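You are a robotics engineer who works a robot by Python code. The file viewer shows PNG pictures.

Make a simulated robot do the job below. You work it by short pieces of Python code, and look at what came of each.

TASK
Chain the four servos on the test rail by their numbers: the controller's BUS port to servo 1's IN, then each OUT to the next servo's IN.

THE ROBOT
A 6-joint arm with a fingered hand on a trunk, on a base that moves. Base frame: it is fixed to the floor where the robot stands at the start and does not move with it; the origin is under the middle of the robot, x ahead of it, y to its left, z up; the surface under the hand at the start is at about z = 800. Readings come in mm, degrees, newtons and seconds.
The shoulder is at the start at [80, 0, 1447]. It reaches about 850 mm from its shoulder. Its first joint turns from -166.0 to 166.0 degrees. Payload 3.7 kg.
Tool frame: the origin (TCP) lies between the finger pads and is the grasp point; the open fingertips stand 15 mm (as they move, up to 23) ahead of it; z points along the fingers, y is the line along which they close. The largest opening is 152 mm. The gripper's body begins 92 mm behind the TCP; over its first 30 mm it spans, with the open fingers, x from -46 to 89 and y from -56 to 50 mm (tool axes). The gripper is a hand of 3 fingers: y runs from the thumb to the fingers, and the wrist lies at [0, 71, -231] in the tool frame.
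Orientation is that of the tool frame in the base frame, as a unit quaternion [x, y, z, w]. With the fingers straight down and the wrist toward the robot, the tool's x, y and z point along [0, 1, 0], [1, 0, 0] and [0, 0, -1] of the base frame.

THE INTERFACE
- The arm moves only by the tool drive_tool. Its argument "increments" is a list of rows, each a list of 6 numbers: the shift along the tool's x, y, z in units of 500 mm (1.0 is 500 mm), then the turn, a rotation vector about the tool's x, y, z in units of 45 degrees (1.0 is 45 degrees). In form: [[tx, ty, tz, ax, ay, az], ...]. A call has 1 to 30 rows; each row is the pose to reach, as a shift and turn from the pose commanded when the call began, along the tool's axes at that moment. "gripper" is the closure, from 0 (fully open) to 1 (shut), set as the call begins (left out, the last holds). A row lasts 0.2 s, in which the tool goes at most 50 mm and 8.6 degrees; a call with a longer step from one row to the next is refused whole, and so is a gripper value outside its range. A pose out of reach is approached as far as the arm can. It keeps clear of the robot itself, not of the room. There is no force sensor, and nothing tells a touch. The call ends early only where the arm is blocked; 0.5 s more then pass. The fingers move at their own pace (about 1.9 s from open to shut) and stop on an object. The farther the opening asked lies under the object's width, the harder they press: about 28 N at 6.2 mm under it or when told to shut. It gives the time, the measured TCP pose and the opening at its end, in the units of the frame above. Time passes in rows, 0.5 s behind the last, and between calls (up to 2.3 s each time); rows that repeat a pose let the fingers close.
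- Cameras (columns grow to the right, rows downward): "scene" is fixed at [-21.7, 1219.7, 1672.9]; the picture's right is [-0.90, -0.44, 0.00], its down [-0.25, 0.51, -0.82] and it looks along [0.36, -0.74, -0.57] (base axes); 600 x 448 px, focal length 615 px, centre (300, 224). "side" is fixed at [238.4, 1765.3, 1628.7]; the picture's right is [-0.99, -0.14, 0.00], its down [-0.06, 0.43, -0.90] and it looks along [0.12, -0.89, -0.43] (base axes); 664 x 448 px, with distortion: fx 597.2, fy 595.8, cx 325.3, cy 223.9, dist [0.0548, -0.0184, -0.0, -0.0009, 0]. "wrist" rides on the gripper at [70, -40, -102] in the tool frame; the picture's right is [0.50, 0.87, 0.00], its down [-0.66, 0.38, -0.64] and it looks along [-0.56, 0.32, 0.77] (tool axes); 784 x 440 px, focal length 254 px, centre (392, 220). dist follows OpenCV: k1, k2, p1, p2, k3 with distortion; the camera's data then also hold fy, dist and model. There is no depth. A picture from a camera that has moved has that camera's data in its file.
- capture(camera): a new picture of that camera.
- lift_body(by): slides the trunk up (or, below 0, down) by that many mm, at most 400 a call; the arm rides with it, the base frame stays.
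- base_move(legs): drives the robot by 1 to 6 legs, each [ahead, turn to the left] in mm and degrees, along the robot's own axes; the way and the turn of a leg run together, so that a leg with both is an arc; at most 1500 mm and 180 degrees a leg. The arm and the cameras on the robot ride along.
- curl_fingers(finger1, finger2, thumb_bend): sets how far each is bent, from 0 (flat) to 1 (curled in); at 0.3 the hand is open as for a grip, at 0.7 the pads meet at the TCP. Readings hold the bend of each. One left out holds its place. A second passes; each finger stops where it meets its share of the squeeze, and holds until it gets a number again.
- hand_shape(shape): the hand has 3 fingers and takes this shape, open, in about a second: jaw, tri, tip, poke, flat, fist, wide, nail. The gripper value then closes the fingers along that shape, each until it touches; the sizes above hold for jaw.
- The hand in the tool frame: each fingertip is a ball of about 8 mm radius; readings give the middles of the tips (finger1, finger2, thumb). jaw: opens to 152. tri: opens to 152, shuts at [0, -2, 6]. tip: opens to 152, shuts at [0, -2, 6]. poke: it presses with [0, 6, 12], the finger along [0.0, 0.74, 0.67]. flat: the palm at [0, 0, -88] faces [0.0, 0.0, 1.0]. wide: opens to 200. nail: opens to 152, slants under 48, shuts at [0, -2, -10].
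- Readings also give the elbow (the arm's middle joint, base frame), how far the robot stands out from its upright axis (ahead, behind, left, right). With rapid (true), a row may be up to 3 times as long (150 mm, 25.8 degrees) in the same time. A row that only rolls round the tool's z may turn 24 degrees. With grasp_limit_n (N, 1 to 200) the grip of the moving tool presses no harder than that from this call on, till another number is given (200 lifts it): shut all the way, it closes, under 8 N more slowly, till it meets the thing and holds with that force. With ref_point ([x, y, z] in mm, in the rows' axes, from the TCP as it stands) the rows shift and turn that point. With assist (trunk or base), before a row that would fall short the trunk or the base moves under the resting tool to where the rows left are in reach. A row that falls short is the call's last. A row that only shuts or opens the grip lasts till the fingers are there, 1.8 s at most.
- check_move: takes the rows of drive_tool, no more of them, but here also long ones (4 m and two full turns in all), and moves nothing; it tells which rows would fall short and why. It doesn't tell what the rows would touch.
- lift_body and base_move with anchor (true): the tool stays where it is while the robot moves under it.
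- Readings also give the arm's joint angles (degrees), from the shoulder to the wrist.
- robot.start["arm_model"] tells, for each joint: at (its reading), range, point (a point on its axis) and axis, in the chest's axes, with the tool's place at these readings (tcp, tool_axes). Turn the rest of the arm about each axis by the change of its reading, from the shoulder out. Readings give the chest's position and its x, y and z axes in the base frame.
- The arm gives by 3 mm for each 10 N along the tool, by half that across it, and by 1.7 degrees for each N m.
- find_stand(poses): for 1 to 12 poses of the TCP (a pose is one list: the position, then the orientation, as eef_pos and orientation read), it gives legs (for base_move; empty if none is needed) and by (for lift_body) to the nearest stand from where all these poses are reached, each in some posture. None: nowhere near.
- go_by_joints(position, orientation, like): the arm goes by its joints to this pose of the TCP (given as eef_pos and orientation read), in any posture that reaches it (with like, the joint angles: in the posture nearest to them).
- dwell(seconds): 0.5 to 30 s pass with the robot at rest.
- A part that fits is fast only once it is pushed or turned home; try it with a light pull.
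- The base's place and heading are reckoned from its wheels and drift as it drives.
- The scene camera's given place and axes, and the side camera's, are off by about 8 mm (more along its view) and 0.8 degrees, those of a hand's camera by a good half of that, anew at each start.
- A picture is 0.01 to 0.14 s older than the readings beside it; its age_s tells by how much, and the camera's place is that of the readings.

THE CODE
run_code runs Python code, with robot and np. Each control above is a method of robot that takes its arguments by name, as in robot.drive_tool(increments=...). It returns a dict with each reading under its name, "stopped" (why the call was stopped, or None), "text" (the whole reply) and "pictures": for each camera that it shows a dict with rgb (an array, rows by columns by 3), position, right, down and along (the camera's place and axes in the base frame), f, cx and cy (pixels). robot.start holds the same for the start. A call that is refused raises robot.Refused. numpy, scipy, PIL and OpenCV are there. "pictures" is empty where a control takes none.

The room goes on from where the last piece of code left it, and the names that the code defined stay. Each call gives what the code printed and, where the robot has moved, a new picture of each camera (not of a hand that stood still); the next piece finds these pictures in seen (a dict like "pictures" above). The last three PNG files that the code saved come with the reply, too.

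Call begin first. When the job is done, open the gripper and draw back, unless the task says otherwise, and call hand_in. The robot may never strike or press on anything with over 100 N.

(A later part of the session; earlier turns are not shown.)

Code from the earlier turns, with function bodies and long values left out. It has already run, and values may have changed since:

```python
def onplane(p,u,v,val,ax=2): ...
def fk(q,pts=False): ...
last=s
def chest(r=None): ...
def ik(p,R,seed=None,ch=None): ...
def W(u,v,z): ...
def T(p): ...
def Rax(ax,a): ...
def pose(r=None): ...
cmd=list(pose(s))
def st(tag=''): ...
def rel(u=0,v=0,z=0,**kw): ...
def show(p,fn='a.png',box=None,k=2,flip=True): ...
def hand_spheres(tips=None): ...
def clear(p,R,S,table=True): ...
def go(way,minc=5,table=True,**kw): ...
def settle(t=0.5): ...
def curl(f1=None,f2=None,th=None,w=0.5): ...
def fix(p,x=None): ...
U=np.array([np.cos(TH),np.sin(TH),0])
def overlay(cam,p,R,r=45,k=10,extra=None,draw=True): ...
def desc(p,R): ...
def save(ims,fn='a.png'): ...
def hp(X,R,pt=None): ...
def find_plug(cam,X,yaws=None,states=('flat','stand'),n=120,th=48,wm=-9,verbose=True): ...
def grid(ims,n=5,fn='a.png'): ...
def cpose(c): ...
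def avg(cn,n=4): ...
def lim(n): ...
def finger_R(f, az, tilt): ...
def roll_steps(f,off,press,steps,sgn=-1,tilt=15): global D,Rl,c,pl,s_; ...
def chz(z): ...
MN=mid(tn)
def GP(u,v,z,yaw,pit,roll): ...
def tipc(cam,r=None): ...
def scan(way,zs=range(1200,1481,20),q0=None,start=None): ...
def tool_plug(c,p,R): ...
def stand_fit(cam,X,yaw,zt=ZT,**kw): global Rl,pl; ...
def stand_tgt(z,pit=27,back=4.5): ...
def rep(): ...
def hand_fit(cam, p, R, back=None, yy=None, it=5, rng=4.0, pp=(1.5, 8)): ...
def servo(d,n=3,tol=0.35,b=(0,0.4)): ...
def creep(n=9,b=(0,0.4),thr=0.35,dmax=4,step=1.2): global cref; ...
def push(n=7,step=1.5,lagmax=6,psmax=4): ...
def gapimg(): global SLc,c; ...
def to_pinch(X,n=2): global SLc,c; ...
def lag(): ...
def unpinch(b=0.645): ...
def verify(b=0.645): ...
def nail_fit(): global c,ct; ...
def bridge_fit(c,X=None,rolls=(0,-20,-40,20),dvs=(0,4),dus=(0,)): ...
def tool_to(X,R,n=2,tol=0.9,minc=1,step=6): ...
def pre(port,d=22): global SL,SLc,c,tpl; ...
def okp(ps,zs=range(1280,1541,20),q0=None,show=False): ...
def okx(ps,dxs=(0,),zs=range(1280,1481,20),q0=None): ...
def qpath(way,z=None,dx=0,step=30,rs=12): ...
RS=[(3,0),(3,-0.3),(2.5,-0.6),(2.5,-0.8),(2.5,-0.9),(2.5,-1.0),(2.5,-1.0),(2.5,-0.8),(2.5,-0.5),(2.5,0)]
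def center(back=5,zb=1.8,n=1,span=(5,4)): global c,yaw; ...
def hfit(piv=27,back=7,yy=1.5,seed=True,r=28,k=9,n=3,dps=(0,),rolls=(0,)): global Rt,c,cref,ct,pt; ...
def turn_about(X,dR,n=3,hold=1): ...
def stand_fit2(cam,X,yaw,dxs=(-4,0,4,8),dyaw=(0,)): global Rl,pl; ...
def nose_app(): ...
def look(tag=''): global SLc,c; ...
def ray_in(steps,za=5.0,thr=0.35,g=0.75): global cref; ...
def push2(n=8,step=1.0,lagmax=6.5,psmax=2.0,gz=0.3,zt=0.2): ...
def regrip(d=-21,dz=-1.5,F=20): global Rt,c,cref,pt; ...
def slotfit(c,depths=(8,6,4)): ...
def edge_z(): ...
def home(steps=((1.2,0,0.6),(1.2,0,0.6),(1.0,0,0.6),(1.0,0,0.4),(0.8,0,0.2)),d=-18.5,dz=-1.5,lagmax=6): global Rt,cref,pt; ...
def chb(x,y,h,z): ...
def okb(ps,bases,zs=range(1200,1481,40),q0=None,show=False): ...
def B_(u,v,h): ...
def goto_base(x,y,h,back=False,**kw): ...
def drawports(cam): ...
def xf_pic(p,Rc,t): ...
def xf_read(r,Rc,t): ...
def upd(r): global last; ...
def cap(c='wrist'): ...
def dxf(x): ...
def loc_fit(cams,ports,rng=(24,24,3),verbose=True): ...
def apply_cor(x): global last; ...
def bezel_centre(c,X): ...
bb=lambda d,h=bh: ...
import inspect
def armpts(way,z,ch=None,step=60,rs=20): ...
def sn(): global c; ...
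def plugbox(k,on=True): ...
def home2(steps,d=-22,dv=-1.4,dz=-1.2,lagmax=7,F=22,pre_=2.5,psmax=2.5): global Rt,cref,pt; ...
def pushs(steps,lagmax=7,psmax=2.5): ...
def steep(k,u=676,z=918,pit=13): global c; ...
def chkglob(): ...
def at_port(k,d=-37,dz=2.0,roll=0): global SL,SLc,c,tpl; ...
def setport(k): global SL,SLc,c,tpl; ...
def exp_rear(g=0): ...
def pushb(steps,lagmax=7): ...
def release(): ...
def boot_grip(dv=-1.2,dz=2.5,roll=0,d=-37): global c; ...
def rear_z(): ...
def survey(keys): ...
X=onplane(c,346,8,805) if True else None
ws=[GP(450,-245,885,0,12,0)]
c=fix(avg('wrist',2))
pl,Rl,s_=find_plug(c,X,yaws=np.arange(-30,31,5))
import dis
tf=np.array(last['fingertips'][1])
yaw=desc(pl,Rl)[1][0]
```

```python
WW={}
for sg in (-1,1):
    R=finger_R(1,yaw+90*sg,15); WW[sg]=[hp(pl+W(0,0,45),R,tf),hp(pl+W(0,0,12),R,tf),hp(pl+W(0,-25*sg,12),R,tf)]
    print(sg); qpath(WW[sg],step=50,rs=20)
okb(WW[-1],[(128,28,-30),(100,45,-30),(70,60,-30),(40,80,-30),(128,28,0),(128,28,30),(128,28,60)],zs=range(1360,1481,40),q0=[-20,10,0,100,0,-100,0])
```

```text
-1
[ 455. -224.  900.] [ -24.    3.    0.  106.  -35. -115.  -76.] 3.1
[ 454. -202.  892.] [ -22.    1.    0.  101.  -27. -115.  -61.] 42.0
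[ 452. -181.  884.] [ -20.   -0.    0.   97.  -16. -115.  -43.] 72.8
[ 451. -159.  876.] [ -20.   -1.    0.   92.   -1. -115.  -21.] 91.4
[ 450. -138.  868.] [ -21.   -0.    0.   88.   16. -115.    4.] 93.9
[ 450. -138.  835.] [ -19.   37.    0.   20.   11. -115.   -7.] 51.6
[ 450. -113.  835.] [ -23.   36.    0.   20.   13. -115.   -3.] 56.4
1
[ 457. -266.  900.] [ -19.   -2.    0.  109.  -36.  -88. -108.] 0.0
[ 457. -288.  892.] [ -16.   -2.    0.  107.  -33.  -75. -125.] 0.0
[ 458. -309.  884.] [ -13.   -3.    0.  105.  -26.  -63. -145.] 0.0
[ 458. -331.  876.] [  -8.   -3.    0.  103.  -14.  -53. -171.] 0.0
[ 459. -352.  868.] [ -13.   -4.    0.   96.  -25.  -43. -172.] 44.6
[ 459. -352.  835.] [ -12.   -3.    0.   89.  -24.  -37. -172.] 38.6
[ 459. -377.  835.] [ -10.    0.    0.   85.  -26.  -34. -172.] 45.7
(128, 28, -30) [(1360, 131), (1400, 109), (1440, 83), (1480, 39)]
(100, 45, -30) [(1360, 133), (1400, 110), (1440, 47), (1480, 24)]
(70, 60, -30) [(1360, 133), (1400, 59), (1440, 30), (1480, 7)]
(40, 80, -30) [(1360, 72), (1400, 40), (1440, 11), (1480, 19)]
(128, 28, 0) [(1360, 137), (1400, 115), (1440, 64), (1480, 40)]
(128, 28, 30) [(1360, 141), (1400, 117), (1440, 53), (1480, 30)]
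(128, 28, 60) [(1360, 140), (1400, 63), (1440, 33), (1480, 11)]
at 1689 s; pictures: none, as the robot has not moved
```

```python
def fkw(q):
    p_,R_=fk(np.array(q,float)); ch=chest(); return ch[0]+ch[1]@p_,ch[1]@R_
def jway(qs,n=12):
    out=[]; qa=np.array(last['joint angles'],float)
    for qb in qs:
        qb=np.array(qb,float); m=max(2,int(np.abs(qb-qa).max()/n))
        out+=[fkw(qa+(qb-qa)*t) for t in np.linspace(0,1,m+1)[1:]]; qa=qb
    return out
R=finger_R(1,yaw+90,15)
for z in (1380,1425,1460):
    q=np.array([-8,-3,0,100,0,-50,165.])
    for w in [hp(pl+W(0,0,75),R,tf)]+WW[1]:
        for _ in range(3): q,e=ik(*w,q,chz(z))
        print(z,q.round(0),round(e,1))
q=np.array([-8,-3,0,100,0,-50,165.])
for _ in range(3): qT,e=ik(*hp(pl+W(0,0,75),R,tf),q); q=qT
qa=np.array(last['joint angles'],float); qm=qT.copy(); qm[6]=qa[6]; qm[3]+=10; qn=qm.copy(); qn[6]=qT[6]
way=jway([qm,qn,qT]); S=hand_spheres()
print([(T(p).round(0).tolist(),round(clear(p,R_,S)[0])) for p,R_ in way])
```

```text
1380 [ -3.  -0.   0. 114.   3. -65. 159.] 0.0
1380 [ -3.  -1.   0. 109.   3. -58. 159.] 0.0
1380 [ -3.  -2.   0. 102.   3. -51. 159.] 0.0
1380 [  1.   1.   0.  99.   6. -51. 154.] 0.0
1425 [ -3.  -2.   0. 106.   3. -55. 159.] 0.0
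1425 [ -3.  -2.   0.  99.   3. -49. 158.] 0.0
1425 [ -3.  -2.   0.  92.   4. -41. 158.] 0.0
1425 [  1.   1.   0.  88.   8. -41. 153.] 0.0
1460 [ -3.  -2.   0.  98.   3. -47. 158.] 0.0
1460 [ -3.  -2.   0.  91.   4. -41. 158.] 0.0
1460 [ -3.  -0.   0.  83.   4. -33. 157.] 0.0
1460 [  1.   3.   0.  79.   9. -33. 151.] 0.0
[([515.0, -260.0, 928.0], 102), ([565.0, -280.0, 974.0], 129), ([594.0, -308.0, 1045.0], 136), ([600.0, -317.0, 1062.0], 140), ([603.0, -329.0, 1079.0], 156), ([602.0, -343.0, 1094.0], 161), ([598.0, -359.0, 1106.0], 162), ([591.0, -376.0, 1115.0], 162), ([581.0, -393.0, 1121.0], 163), ([569.0, -409.0, 1123.0], 164), ([555.0, -424.0, 1121.0], 164), ([540.0, -437.0, 1115.0], 164), ([525.0, -447.0, 1106.0], 165), ([509.0, -453.0, 1094.0], 165), ([495.0, -456.0, 1080.0], 165), ([483.0, -456.0, 1064.0], 165), ([473.0, -451.0, 1046.0], 164), ([466.0, -444.0, 1029.0], 159), ([461.0, -433.0, 1012.0], 141), ([461.0, -419.0, 996.0], 128), ([463.0, -404.0, 983.0], 121), ([469.0, -387.0, 973.0], 120), ([478.0, -370.0, 966.0], 126), ([469.0, -362.0, 931.0], 99), ([459.0, -352.0, 898.0], 72)]
at 1689 s; pictures: none, as the robot has not moved
```

```python
way[-1]=hp(pl+W(0,0,75),R,tf)
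go(way,step=35,rstep=8); go([WW[1][0]],step=12); settle(); st()
c=fix(avg('wrist',2)); pl,Rl,s_=find_plug(c,pl,yaws=np.arange(-9,10,3)+yaw,states=('flat',),n=150)
save([overlay(c,pl,Rl,r=50,k=6)])
```

```text
t 1701.9 T [ 458.8  -352.72  870.8 ] err [ 0.12 -0.44  2.69] rerr [-0.17 -0.06 -0.03] open 198.4 q [ -2.6  -2.    0.   99.6   3.2 -48.6 158.3] chest [125.96, 27.41, 1425.0]
flat [('flat', 0.87)] [ 453.3  -244.79  803.8 ] [2.21 0.   0.  ] 40 0.22
at 1702 s; pictures: scene, wrist, side, a.png
```

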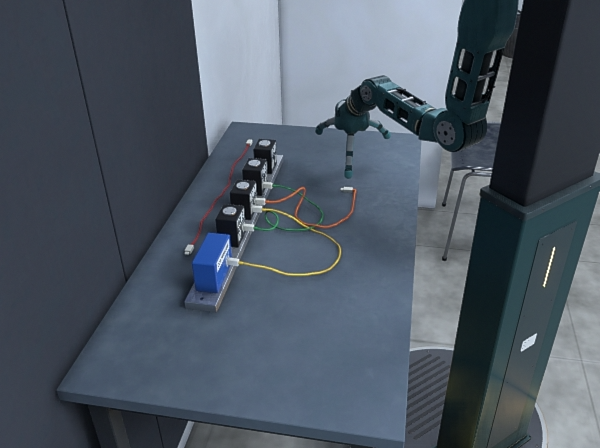

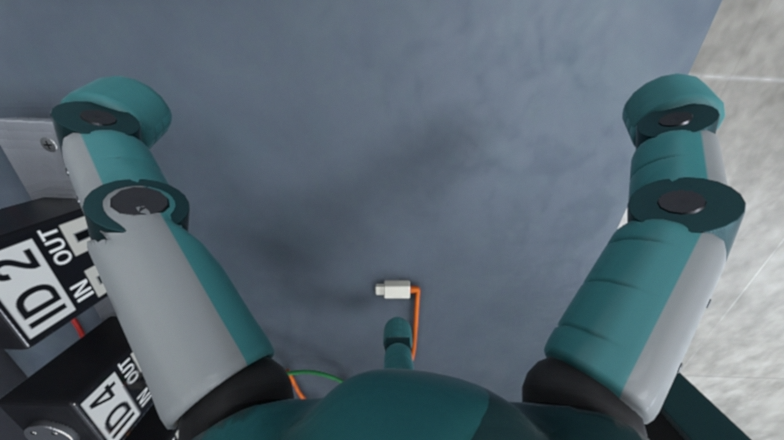

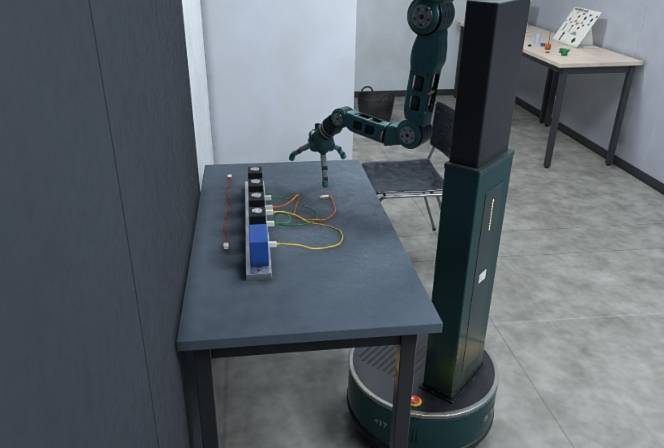

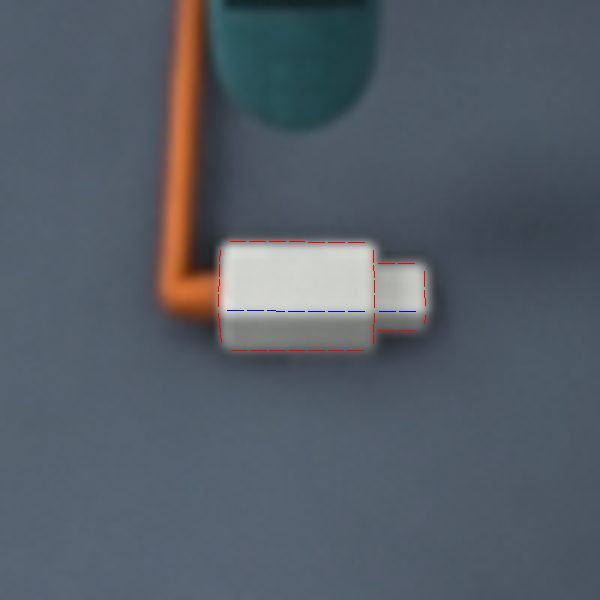

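```python
roll_steps(1,2.5,3.6,RS,1)
```

```text
flat [('flat', 0.79)] [ 448.96 -243.61  803.8 ] [1.9 0.  0. ] 24 0.19
tip-plug 4.6 15.0 [ 449.06 -243.99  801.87] [  1.54   0.61 -23.77] 13 0.17
tip-plug 11.3 3.6 [ 452.17 -246.17  811.8 ] [  2.94  -0.22 -42.46] 31 0.27
tip-plug 17.7 0.5 [ 451.67 -249.49  812.79] [  5.71  -2.68 -46.7 ] 32 0.18
tip-plug 11.8 4.8 [ 452.5  -242.56  809.45] [  3.6   -1.22 -51.51] 28 0.22
tip-plug 14.5 4.4 [ 453.27 -243.49  805.84] [-1.79  1.01 -7.65] 38 0.32
at 1710 s; pictures: scene, wrist, side, a.png
```

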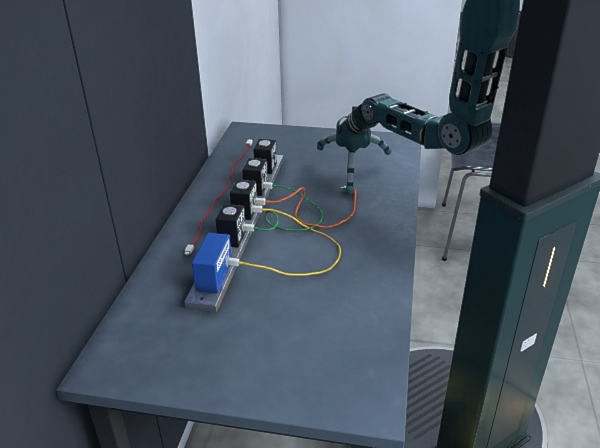

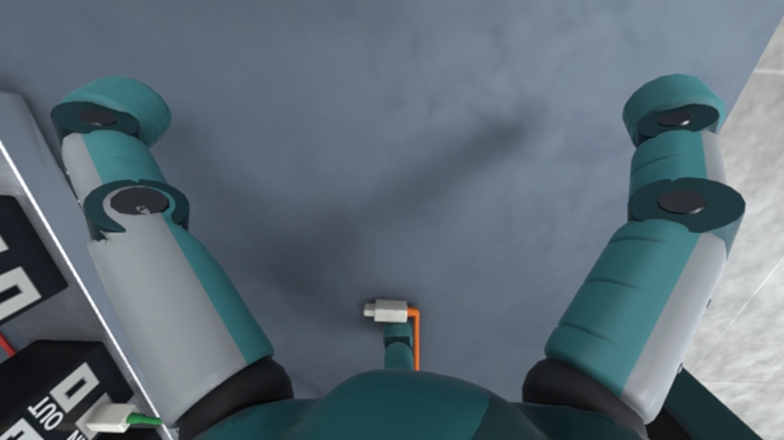

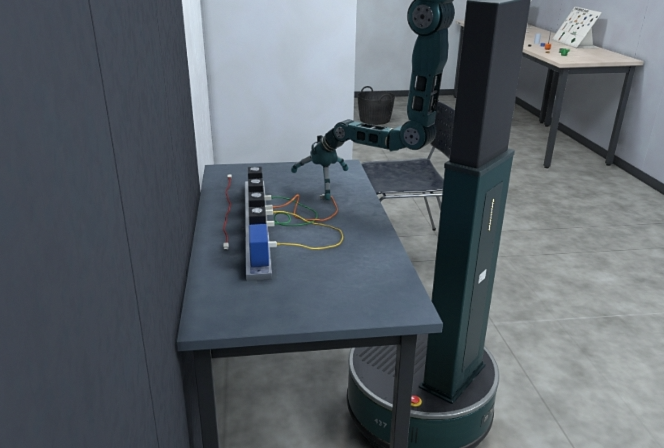

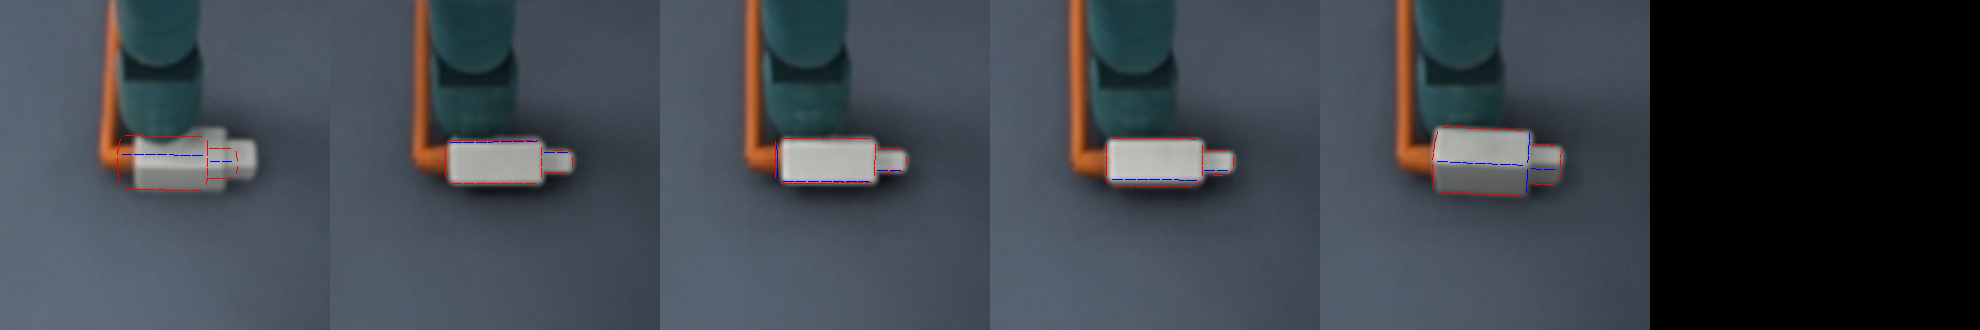

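```python
rel(0,3,0,hold=0,step=3); rel(0,0,22,step=6,hold=1); rel(0,-8,8,hold=2)
c=fix(avg('wrist',2)); pl,Rl,s_=find_plug(c,pl,yaws=np.arange(-12,13,3)+2,n=150)
save([overlay(c,pl,Rl,r=50,k=6)])
dis.dis(roll_steps)
```

```text
5 (*)
              BINARY_OP                0 (+)
              LOAD_CONST               0 (None)
              LOAD_CONST              17 (2)
              BINARY_SLICE
              LOAD_FAST_LOAD_FAST    100 (yaw, sgn)
              UNARY_NEGATIVE
              LOAD_FAST               18 (t)
              BINARY_OP                5 (*)
              BUILD_TUPLE              3
              BINARY_SUBSCR
              STORE_FAST              19 (x)

 15           LOAD_FAST               18 (t)
              LOAD_CONST               2 (0)
              COMPARE_OP             148 (bool(>))
              POP_JUMP_IF_FALSE       30 (to L3)
              LOAD_FAST               14 (th0)
              LOAD_CONST               2 (0)
              COMPARE_OP             148 (bool(>))
              POP_JUMP_IF_FALSE       24 (to L3)
              LOAD_FAST               10 (a)
              LOAD_GLOBAL             10 (D)
              LOAD_FAST               18 (t)
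              LOAD_FAST               14 (th0)
              BINARY_OP               10 (-)
              BINARY_OP                5 (*)
              LOAD_CONST              22 (0.14)
              BINARY_OP                5 (*)
              BINARY_OP                0 (+)
              LOAD_CONST               0 (None)
              LOAD_CONST              17 (2)
              BINARY_SLICE
              LOAD_FAST               19 (x)
              LOAD_CONST               0 (None)
              LOAD_CONST              17 (2)
              STORE_SLICE

 16   L3:     LOAD_GLOBAL             53 (fit_plug + NULL)
              LOAD_GLOBAL             28 (c)
              BUILD_LIST               1
              LOAD_GLOBAL             55 (tilt_pose + NULL)
              LOAD_FAST               19 (x)
              CALL                     1
              LIST_EXTEND              1
              CALL_INTRINSIC_1         6 (INTRINSIC_LIST_TO_TUPLE)
              LOAD_CONST              23 ((3, 3, 3, 10, 3, 3))
              LOAD_CONST              21 (5)
              LOAD_CONST              21 (5)
              LOAD_CONST              24 (('prior', 'rng', 'it'))
              BUILD_CONST_KEY_MAP      3
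              CALL_FUNCTION_EX         1
              UNPACK_SEQUENCE          3
              STORE_FAST              20 (a1)
              STORE_FAST              21 (B1)
              STORE_FAST              22 (info)
              LOAD_FAST               22 (info)
              LOAD_CONST              25 ('n')
              BINARY_SUBSCR
              LOAD_CONST              26 (0.25)
              LOAD_FAST               22 (info)
              LOAD_CONST              27 ('rms')
              BINARY_SUBSCR
              BINARY_OP                0 (+)
              BINARY_OP               11 (/)
              STORE_FAST              23 (sc_)

 17           LOAD_FAST               17 (best)
              POP_JUMP_IF_NONE        11 (to L4)
              LOAD_FAST               23 (sc_)
              LOAD_FAST               17 (best)
              LOAD_CONST               2 (0)
              BINARY_SUBSCR
              COMPARE_OP             148 (bool(>))
              POP_JUMP_IF_TRUE         2 (to L4)
              JUMP_BACKWARD          238 (to L2)
      L4:     LOAD_FAST               23 (sc_)
              LOAD_FAST               20 (a1)
              LOAD_FAST               21 (B1)
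              LOAD_FAST               22 (info)
              BUILD_TUPLE              4
              STORE_FAST              17 (best)
              JUMP_BACKWARD          246 (to L2)

 13   L5:     END_FOR
              POP_TOP

 18           LOAD_FAST               17 (best)
              UNPACK_SEQUENCE          4
              STORE_FAST              24 (_)
              STORE_FAST_STORE_FAST  171 (a, B)
              STORE_FAST              22 (info)
              LOAD_GLOBAL             57 (abs + NULL)
              LOAD_GLOBAL              1 (desc + NULL)
              LOAD_FAST_LOAD_FAST    171 (a, B)
              CALL                     2
              LOAD_CONST               1 (1)
              BINARY_SUBSCR
              LOAD_CONST              17 (2)
              BINARY_SUBSCR
              CALL                     1
              STORE_FAST              25 (th)
              LOAD_GLOBAL             37 (cpose + NULL)
              LOAD_GLOBAL             28 (c)
              CALL                     1
              LOAD_CONST               2 (0)
              BINARY_SUBSCR
              LOAD_GLOBAL             37 (cpose + NULL)
              LOAD_GLOBAL             28 (c)
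              CALL                     1
              LOAD_CONST               1 (1)
              BINARY_SUBSCR
              LOAD_FAST                8 (tf)
              BINARY_OP                4 (@)
              BINARY_OP                0 (+)
              STORE_FAST               9 (tw)

 19           LOAD_FAST               12 (ims)
              LOAD_ATTR               59 (append + NULL|self)
              LOAD_GLOBAL             61 (overlay + NULL)
              LOAD_GLOBAL             28 (c)
              LOAD_FAST_LOAD_FAST    171 (a, B)
              LOAD_CONST              28 (55)
              LOAD_CONST              11 (3)
              LOAD_CONST              29 (('r', 'k'))
              CALL_KW                  5
              CALL                     1
              POP_TOP
              LOAD_GLOBAL             63 (print + NULL)
              LOAD_CONST              30 ('tip-plug')
              LOAD_GLOBAL             65 (round + NULL)
              LOAD_FAST_LOAD_FAST    154 (tw, a)
              BINARY_OP               10 (-)
              LOAD_GLOBAL             10 (D)
              BINARY_OP                4 (@)
              LOAD_CONST               1 (1)
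              CALL                     2
              LOAD_GLOBAL             65 (round + NULL)
              LOAD_FAST                9 (tw)
              LOAD_CONST              17 (2)
              BINARY_SUBSCR
              LOAD_FAST               10 (a)
              LOAD_CONST              17 (2)
              BINARY_SUBSCR
              BINARY_OP               10 (-)
              LOAD_CONST               1 (1)
              CALL                     2
              BUILD_LIST               3
              LOAD_GLOBAL              1 (desc + NULL)
              LOAD_FAST_LOAD_FAST    171 (a, B)
              CALL                     2
              LIST_EXTEND              1
              LOAD_FAST               22 (info)
              LOAD_CONST              25 ('n')
              BINARY_SUBSCR
              LIST_APPEND              1
              LOAD_FAST               22 (info)
              LOAD_CONST              27 ('rms')
              BINARY_SUBSCR
              LIST_APPEND              1
              CALL_INTRINSIC_1         6 (INTRINSIC_LIST_TO_TUPLE)
              CALL_FUNCTION_EX         0
              POP_TOP

 20           LOAD_FAST               25 (th)
              LOAD_FAST               14 (th0)
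              LOAD_CONST              10 (10)
              BINARY_OP               10 (-)
              COMPARE_OP              18 (bool(<))
              POP_JUMP_IF_TRUE         6 (to L6)
              LOAD_FAST               25 (th)
              LOAD_CONST              31 (85)
              COMPARE_OP             148 (bool(>))
              POP_JUMP_IF_FALSE        2 (to L7)
      L6:     POP_TOP
              JUMP_FORWARD             7 (to L9)

 21   L7:     LOAD_FAST               25 (th)
              STORE_FAST              14 (th0)
              EXTENDED_ARG             2
              JUMP_BACKWARD          521 (to L1)

 11   L8:     END_FOR
              POP_TOP

 22   L9:     LOAD_GLOBAL             67 (grid + NULL)
              LOAD_FAST               12 (ims)
              LOAD_CONST              32 (6)
              CALL                     2
              POP_TOP
              RETURN_CONST             0 (None)
at 1712 s; pictures: scene, wrist, side, a.png
```

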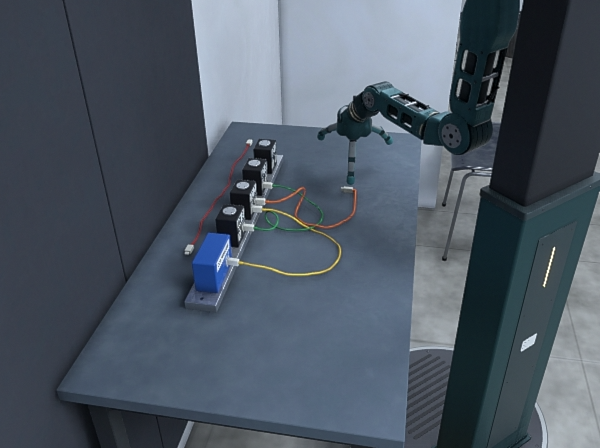

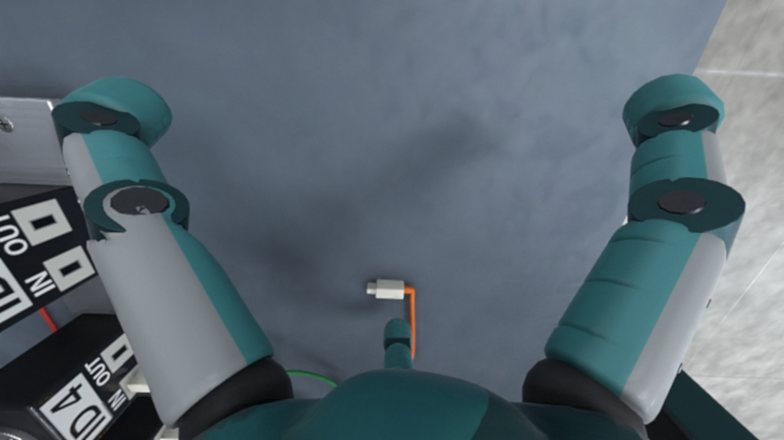

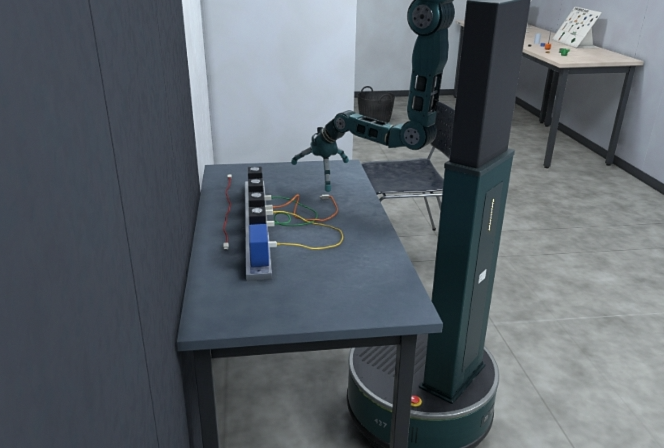

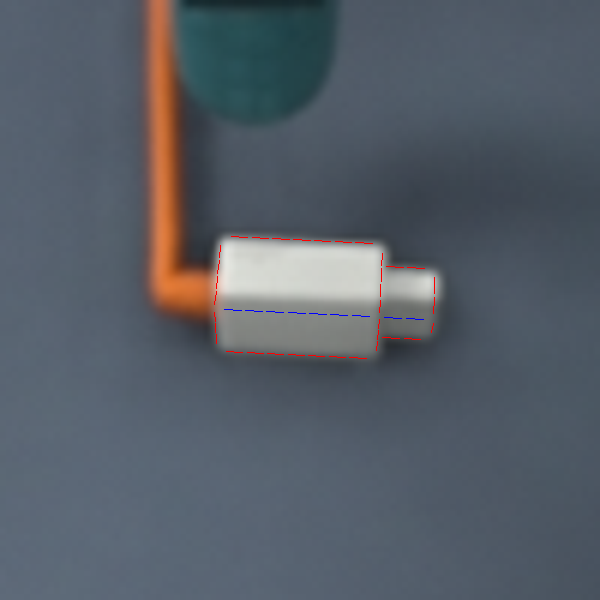

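```python
pl,Rl,s_=find_plug(c,pl,yaws=np.arange(-12,13,3),n=150,states=('stand',))
save([overlay(c,pl,Rl,r=50,k=6)])
```

```text
stand [('stand', 0.88)] [ 452.82 -241.54  805.8 ] [-1.06  0.   90.  ] 41 0.18
at 1712 s; pictures: a.png
```

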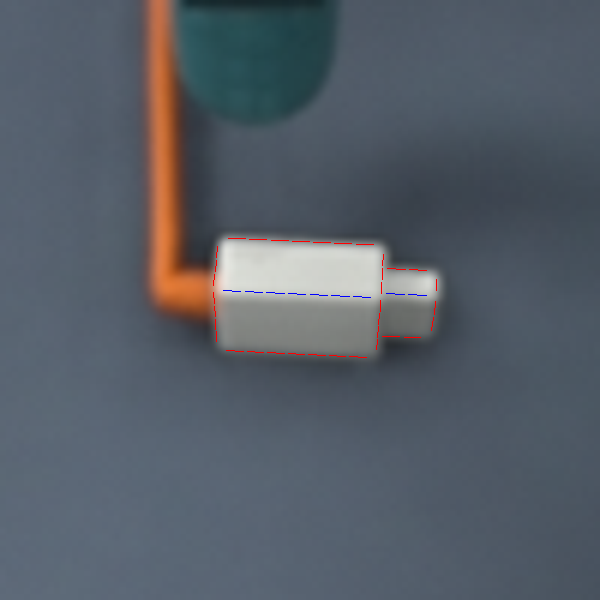

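```python
pS,RS_=pl.copy(),Rl.copy(); yaw=desc(pl,Rl)[1][0]
ps_=[GP(447,-241,850,yaw,21,0),GP(447,-241,810,yaw,21,0),GP(535,-283,842,0,22,0),GP(650,-283,846,0,22,0)]
okp(ps_,zs=range(1340,1481,20),q0=[-20,0,0,110,-35,-90,-85],show=False)
q=np.array([-20,0,0,110,-35,-90,-85.])
tg=GP(470,-250,905,0,15,0)
for _ in range(3): qT,e=ik(*tg,q); q=qT
print(qT,e)
rel(z=45,step=15)
qa=np.array(last['joint angles'],float); qm=qa.copy(); qm[3]=114; qm[5]=-55; qn=qm.copy(); qn[6]=qT[6]
way=jway([qm,qn,qT]); way[-1]=tg; S=hand_spheres()
print([(T(p).round(0).tolist(),round(clear(p,R_,S)[0])) for p,R_ in way])
```

```text
[(1340, 'ok7'), (1360, 'ok6'), (1380, 'ok6'), (1400, 'ok6'), (1420, 'ok6'), (1440, 'ok6'), (1460, 'ok6'), (1480, 'ok7')]
[-20.74  -0.09   0.   110.56 -33.99 -99.31 -89.51] 4.614760452662553e-13
[([462.0, -347.0, 924.0], 93), ([469.0, -353.0, 942.0], 107), ([460.0, -370.0, 949.0], 101), ([455.0, -387.0, 959.0], 101), ([453.0, -403.0, 972.0], 108), ([454.0, -417.0, 986.0], 120), ([459.0, -429.0, 1003.0], 138), ([467.0, -437.0, 1019.0], 143), ([478.0, -442.0, 1036.0], 143), ([491.0, -444.0, 1052.0], 143), ([505.0, -441.0, 1066.0], 143), ([521.0, -435.0, 1077.0], 143), ([537.0, -426.0, 1086.0], 143), ([552.0, -413.0, 1092.0], 142), ([566.0, -399.0, 1093.0], 142), ([579.0, -382.0, 1092.0], 141), ([588.0, -365.0, 1086.0], 140), ([595.0, -348.0, 1078.0], 140), ([598.0, -331.0, 1066.0], 139), ([598.0, -316.0, 1052.0], 139), ([595.0, -304.0, 1036.0], 129), ([588.0, -294.0, 1020.0], 131), ([563.0, -273.0, 963.0], 121), ([522.0, -260.0, 926.0], 100), ([476.0, -250.0, 913.0], 97)]
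at 1713 s; pictures: scene, wrist, side
```

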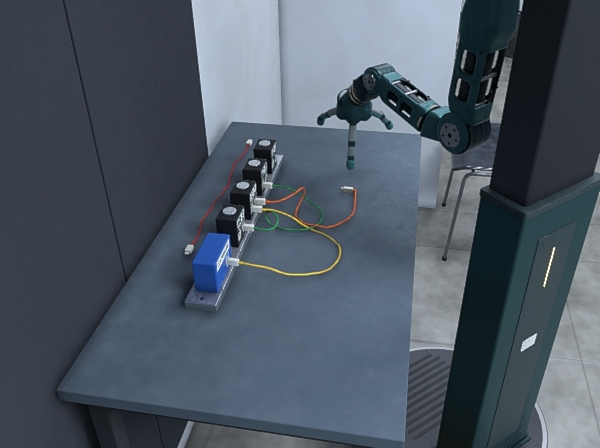

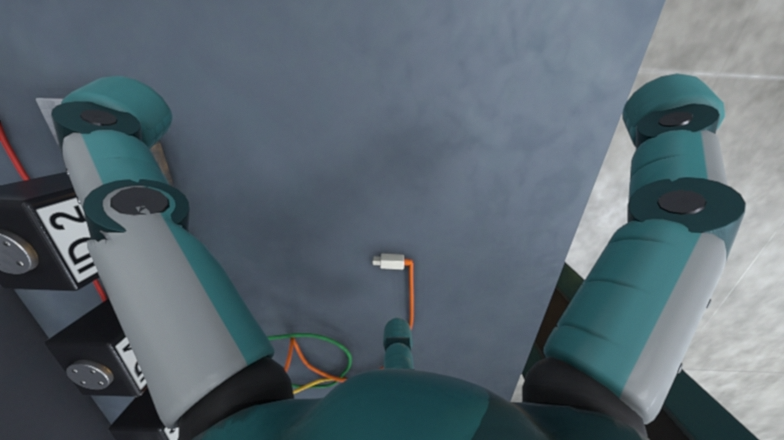

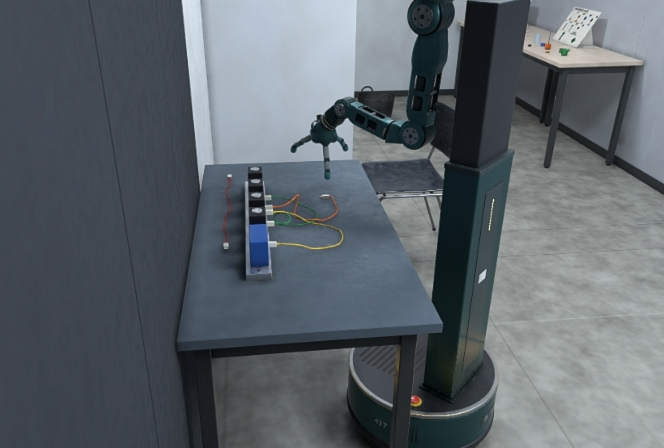

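```python
go(way,step=35,rstep=8); lim(200); curl(0.6,0,0.6,w=0); curl(0.6,0,0.6)
pl,Rl=pS.copy(),RS_.copy()
go([stand_tgt(845,21,6)],step=12); settle(); c=fix(avg('wrist',2))
yaw=stand_fit2(c,pl,yaw,dxs=(-3,0,3)); i1=overlay(c,pl,Rl,r=40,k=7); rep(); st()
save([i1])
```

```text
bend [0.52, 0.0, 0.33] tips [[36.1, 20.7, 9.0], [-98.8, 56.5, -13.7], [0.0, -47.5, 13.5]]
bend [0.6, 0.0, 0.6] tips [[23.9, 13.3, 6.0], [-98.8, 56.5, -13.7], [-0.3, -28.2, 5.3]]
stand_fit2 [ 454.7 -240.3  805.8] -0.8 30 0.28
tips in plug [[-12.4, 38.5, -23.1], [-12.6, 39.6, 25.0]] final mid [-6.4 41.1  0.4]
 t 1729.2 T [ 452.82 -240.16  856.6 ] err [1.15 1.36 3.31] rerr [-0.26 -0.12  0.02] open 32.7 q [-18.2  -8.8   0.  106.4 -31.  -83.1 -80.4] chest [127.15, 27.83, 1427.2]
at 1729 s; pictures: scene, wrist, side, a.png
```

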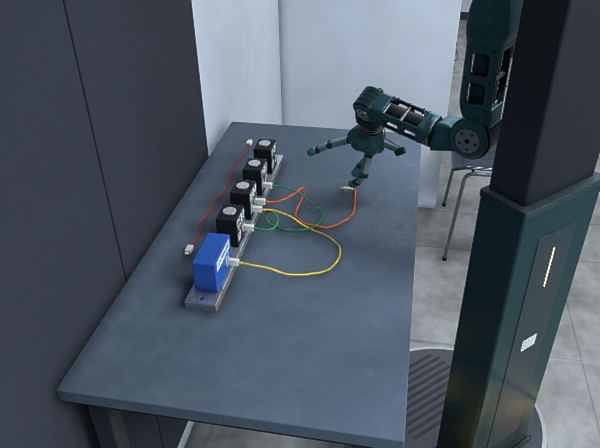

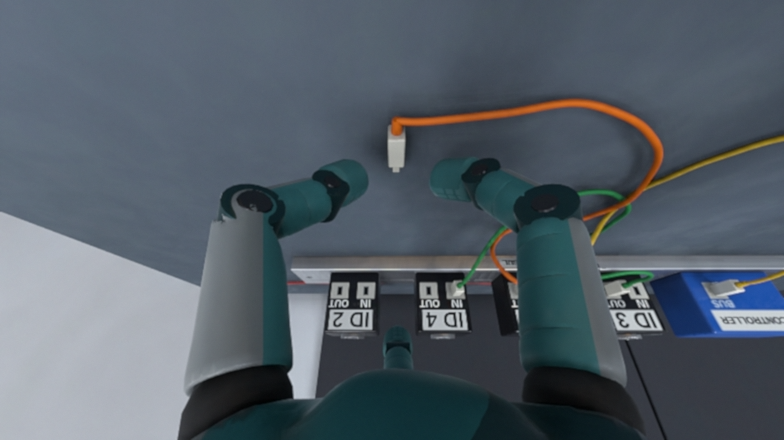

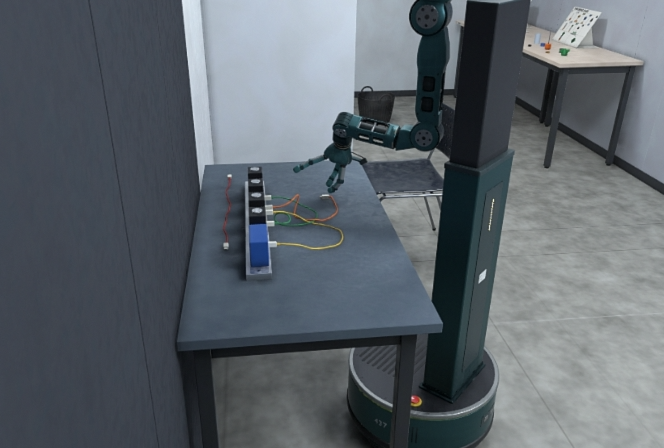

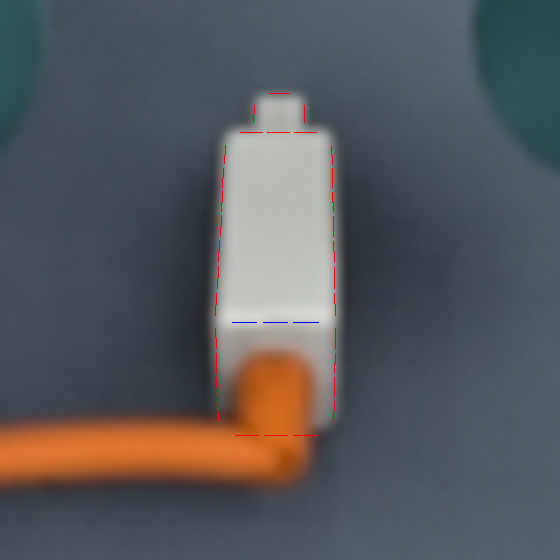

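```python
curl(0.652,None,0.652,w=0)
def to_stand(z,back=5.5,zb=1.6,pit=21):
    global c,yaw
    p,R=stand_tgt(z,pit,back); e=cmd[0]-cpose(c)[0]; e[2]=0
    go([(p+e*0.8+Rl[:,2]*zb,R)],table=False,step=6); settle(); c=fix(avg('wrist',2)); yaw=stand_fit2(c,pl,yaw,dxs=(-2,0,2)); m=rep(); print(lag())
    return overlay(c,pl,Rl,r=45,k=6,extra=tipc(c))
c=fix(cap())
ims=[to_stand(824),to_stand(812.5)]
save(ims)
```

```text
bend [0.65, 0.0, 0.65] tips [[15.7, 9.5, 5.4], [-98.8, 56.5, -13.7], [-0.3, -18.4, 6.1]]
stand_fit2 [ 453.3 -241.4  805.8] -0.9 28 0.23
tips in plug [[-5.3, 19.3, -14.8], [-5.2, 18.9, 17.3]] final mid [-3.8 19.4  1.2]
[0.4 0.3 2.7]
stand_fit2 [ 453.7 -241.7  805.8] -1.1 27 0.33
tips in plug [[-8.8, 8.9, -14.4], [-8.6, 8.4, 17.8]] final mid [-7.3  8.9  1.7]
[ 0.5 -0.3  1.4]
at 1733 s; pictures: scene, wrist, side, a.png
```

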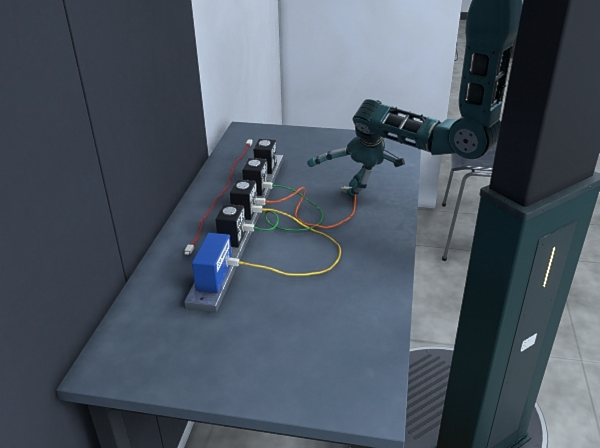

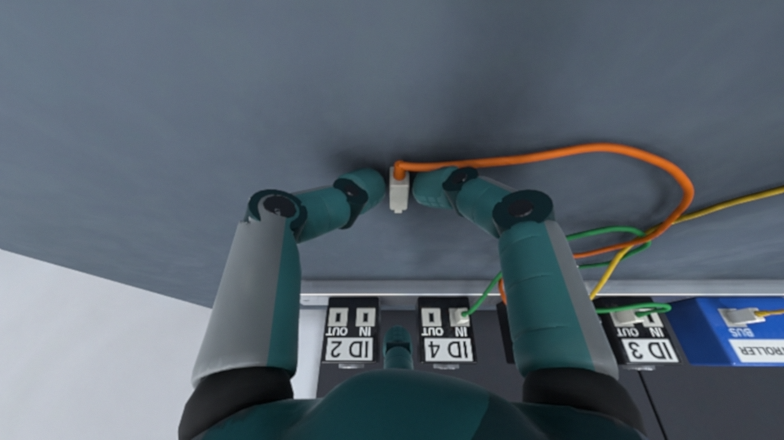

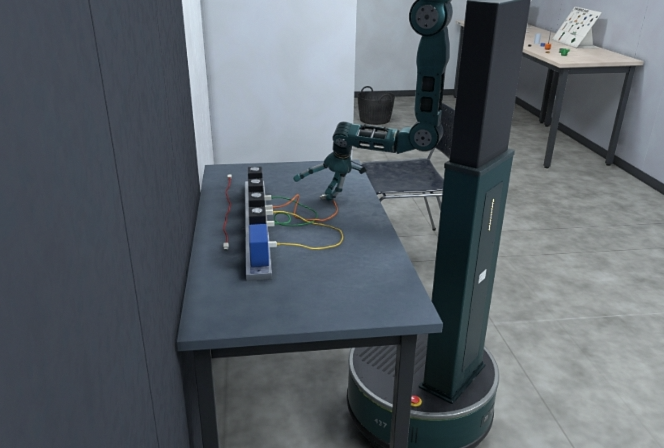

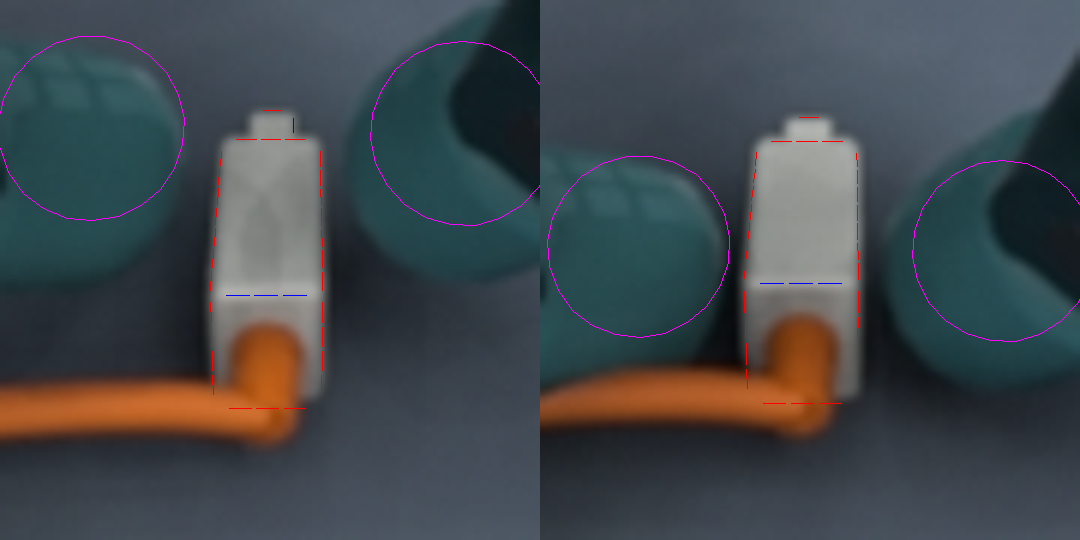

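```python
rel(2.6,0,-1,hold=1); rel(0,0,-3.2,hold=2,step=2); settle()
c=fix(avg('wrist',2)); yaw=stand_fit2(c,pl,yaw,dxs=(-2,0,2)); m=rep(); print(lag(),T(cmd[0]+cmd[1]@MN)); i1=overlay(c,pl,Rl,r=45,k=6,extra=tipc(c))
save([i1])
```

```text
stand_fit2 [ 455.2 -242.7  805.8] -0.7 27 0.37
tips in plug [[-6.4, 5.8, -15.2], [-6.1, 5.7, 14.7]] final mid [-5.   5.8  0.9]
[1.  0.3 3. ] [ 449.16 -242.92  808.3 ]
at 1735 s; pictures: scene, wrist, side, a.png
```

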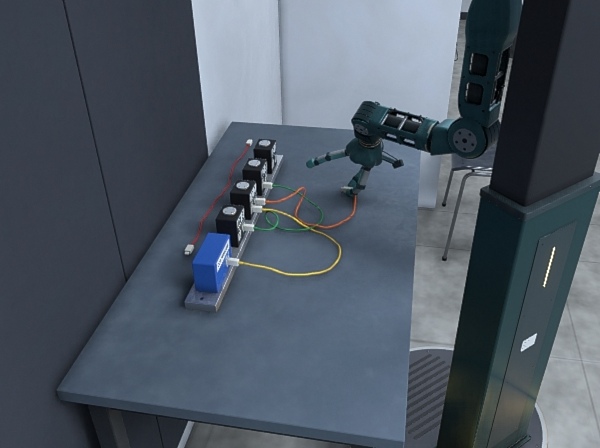

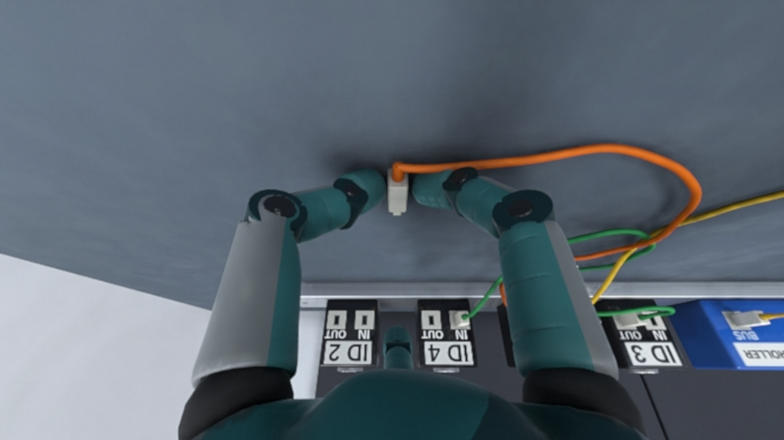

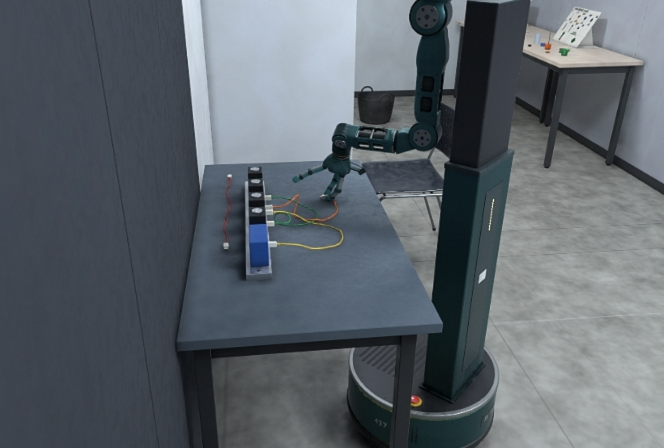

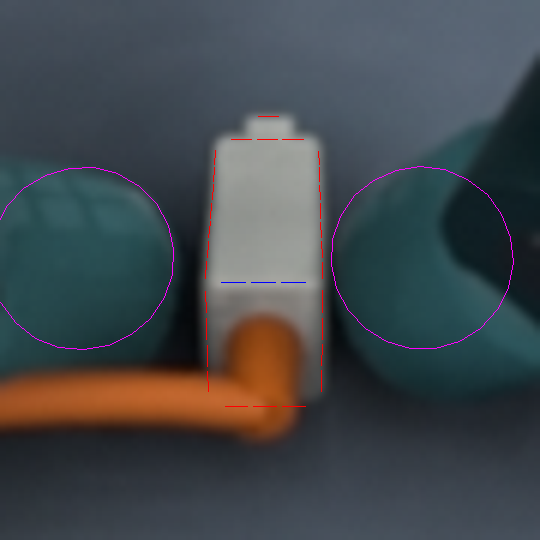

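```python
ims=[]
rel(0,-0.4,0.6,hold=1)
curl(0.662,None,0.662,w=0); sn()
lim(8); curl(0.70,None,0.684,w=0); sn(); print(last['opening'],lag())
rel(z=6,step=3,hold=2); sn(); print(last['opening'],lag())
grid(ims,n=4)
```

```text
bend [0.66, 0.0, 0.65] tips [[14.0, 8.0, 6.3], [-98.8, 56.5, -13.7], [-0.6, -15.7, 5.9]]
bend [0.66, 0.0, 0.68] tips [[11.6, 6.7, 8.7], [-98.8, 56.5, -13.7], [-0.2, -12.0, 6.3]]
7.3 [0.6 0.2 4. ]
8.0 [1.2 0.  2.2]
at 1739 s; pictures: scene, wrist, side, a.png
```

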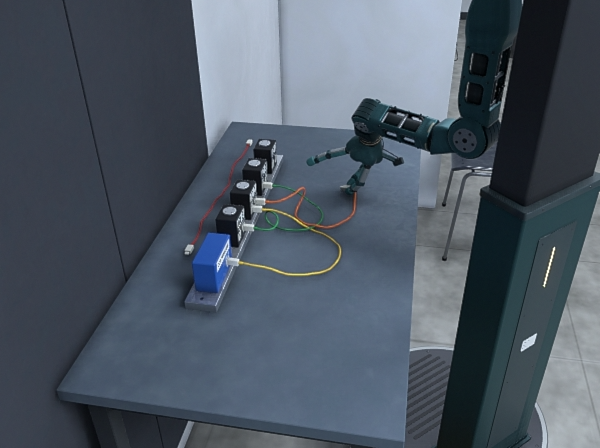

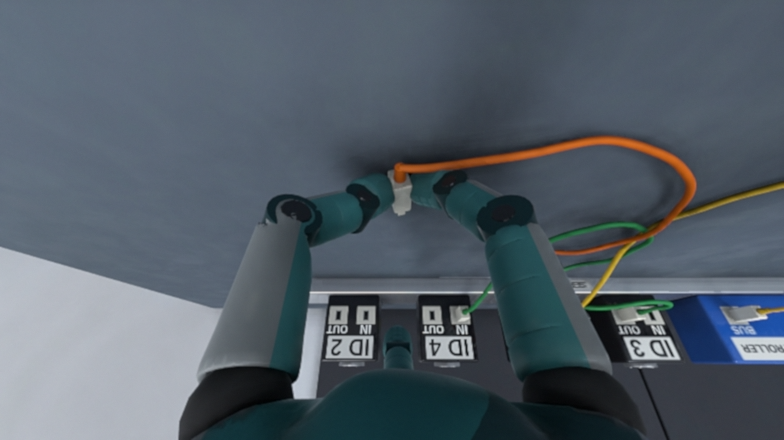

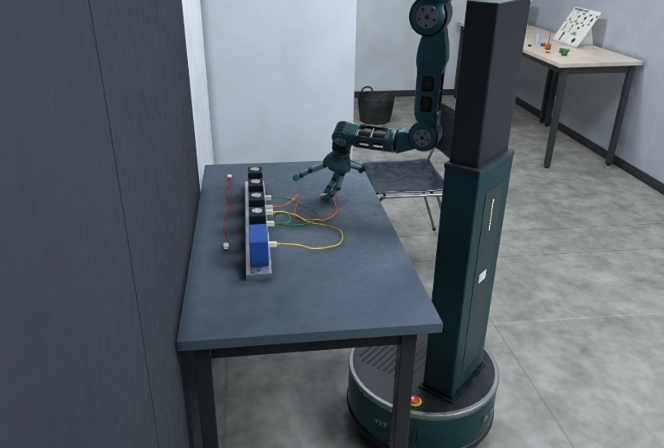

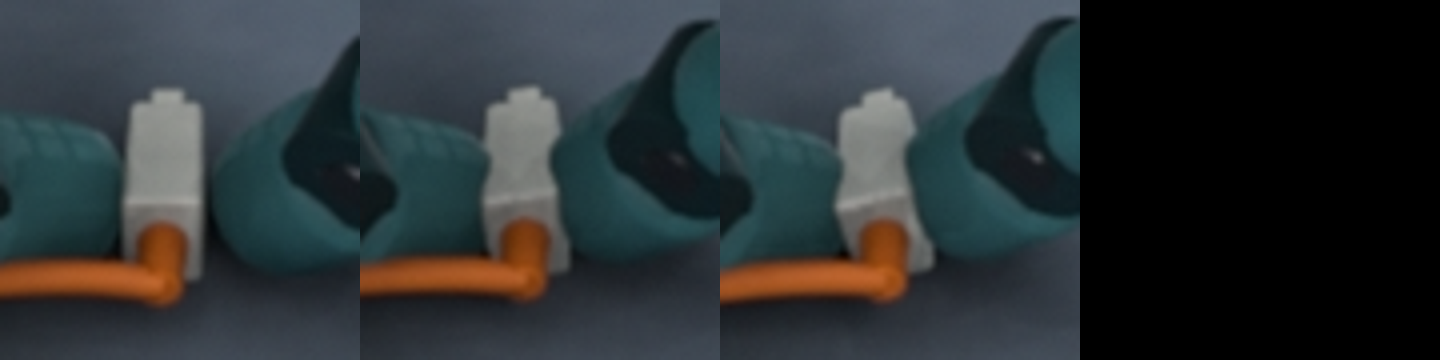

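```python
ims=[]
ph,Rh=pose(); Xp=cmd[0]+cmd[1]@MN
turn_about(Xp,Rax(U,9),n=2,hold=1); sn()
rel(z=-5.5,step=2,hold=2); sn(); print(lag())
lim(4); curl(0.66,None,0.66,w=0); lim(200); sn()
c=fix(avg('wrist',2)); yaw=stand_fit2(c,pl,yaw,dxs=(-2,0,2)); m=rep(); print(lag(),T(cmd[0]+cmd[1]@MN))
ims.append(overlay(c,pl,Rl,r=45,k=4,extra=tipc(c)))
grid(ims,n=4)
```

```text
[ 0.6 -0.6  1.8]
bend [0.64, 0.0, 0.66] tips [[15.8, 9.1, 8.2], [-98.8, 56.5, -13.7], [0.5, -13.7, 4.8]]
stand_fit2 [ 456.8 -241.7  805.8] -4.0 21 0.45
tips in plug [[-6.5, 8.1, -11.0], [-4.4, 4.2, 14.5]] final mid [-5.4  6.3  2.8]
[0.2 0.7 3.5] [ 449.16 -243.32  809.4 ]
at 1744 s; pictures: scene, wrist, side, a.png
```

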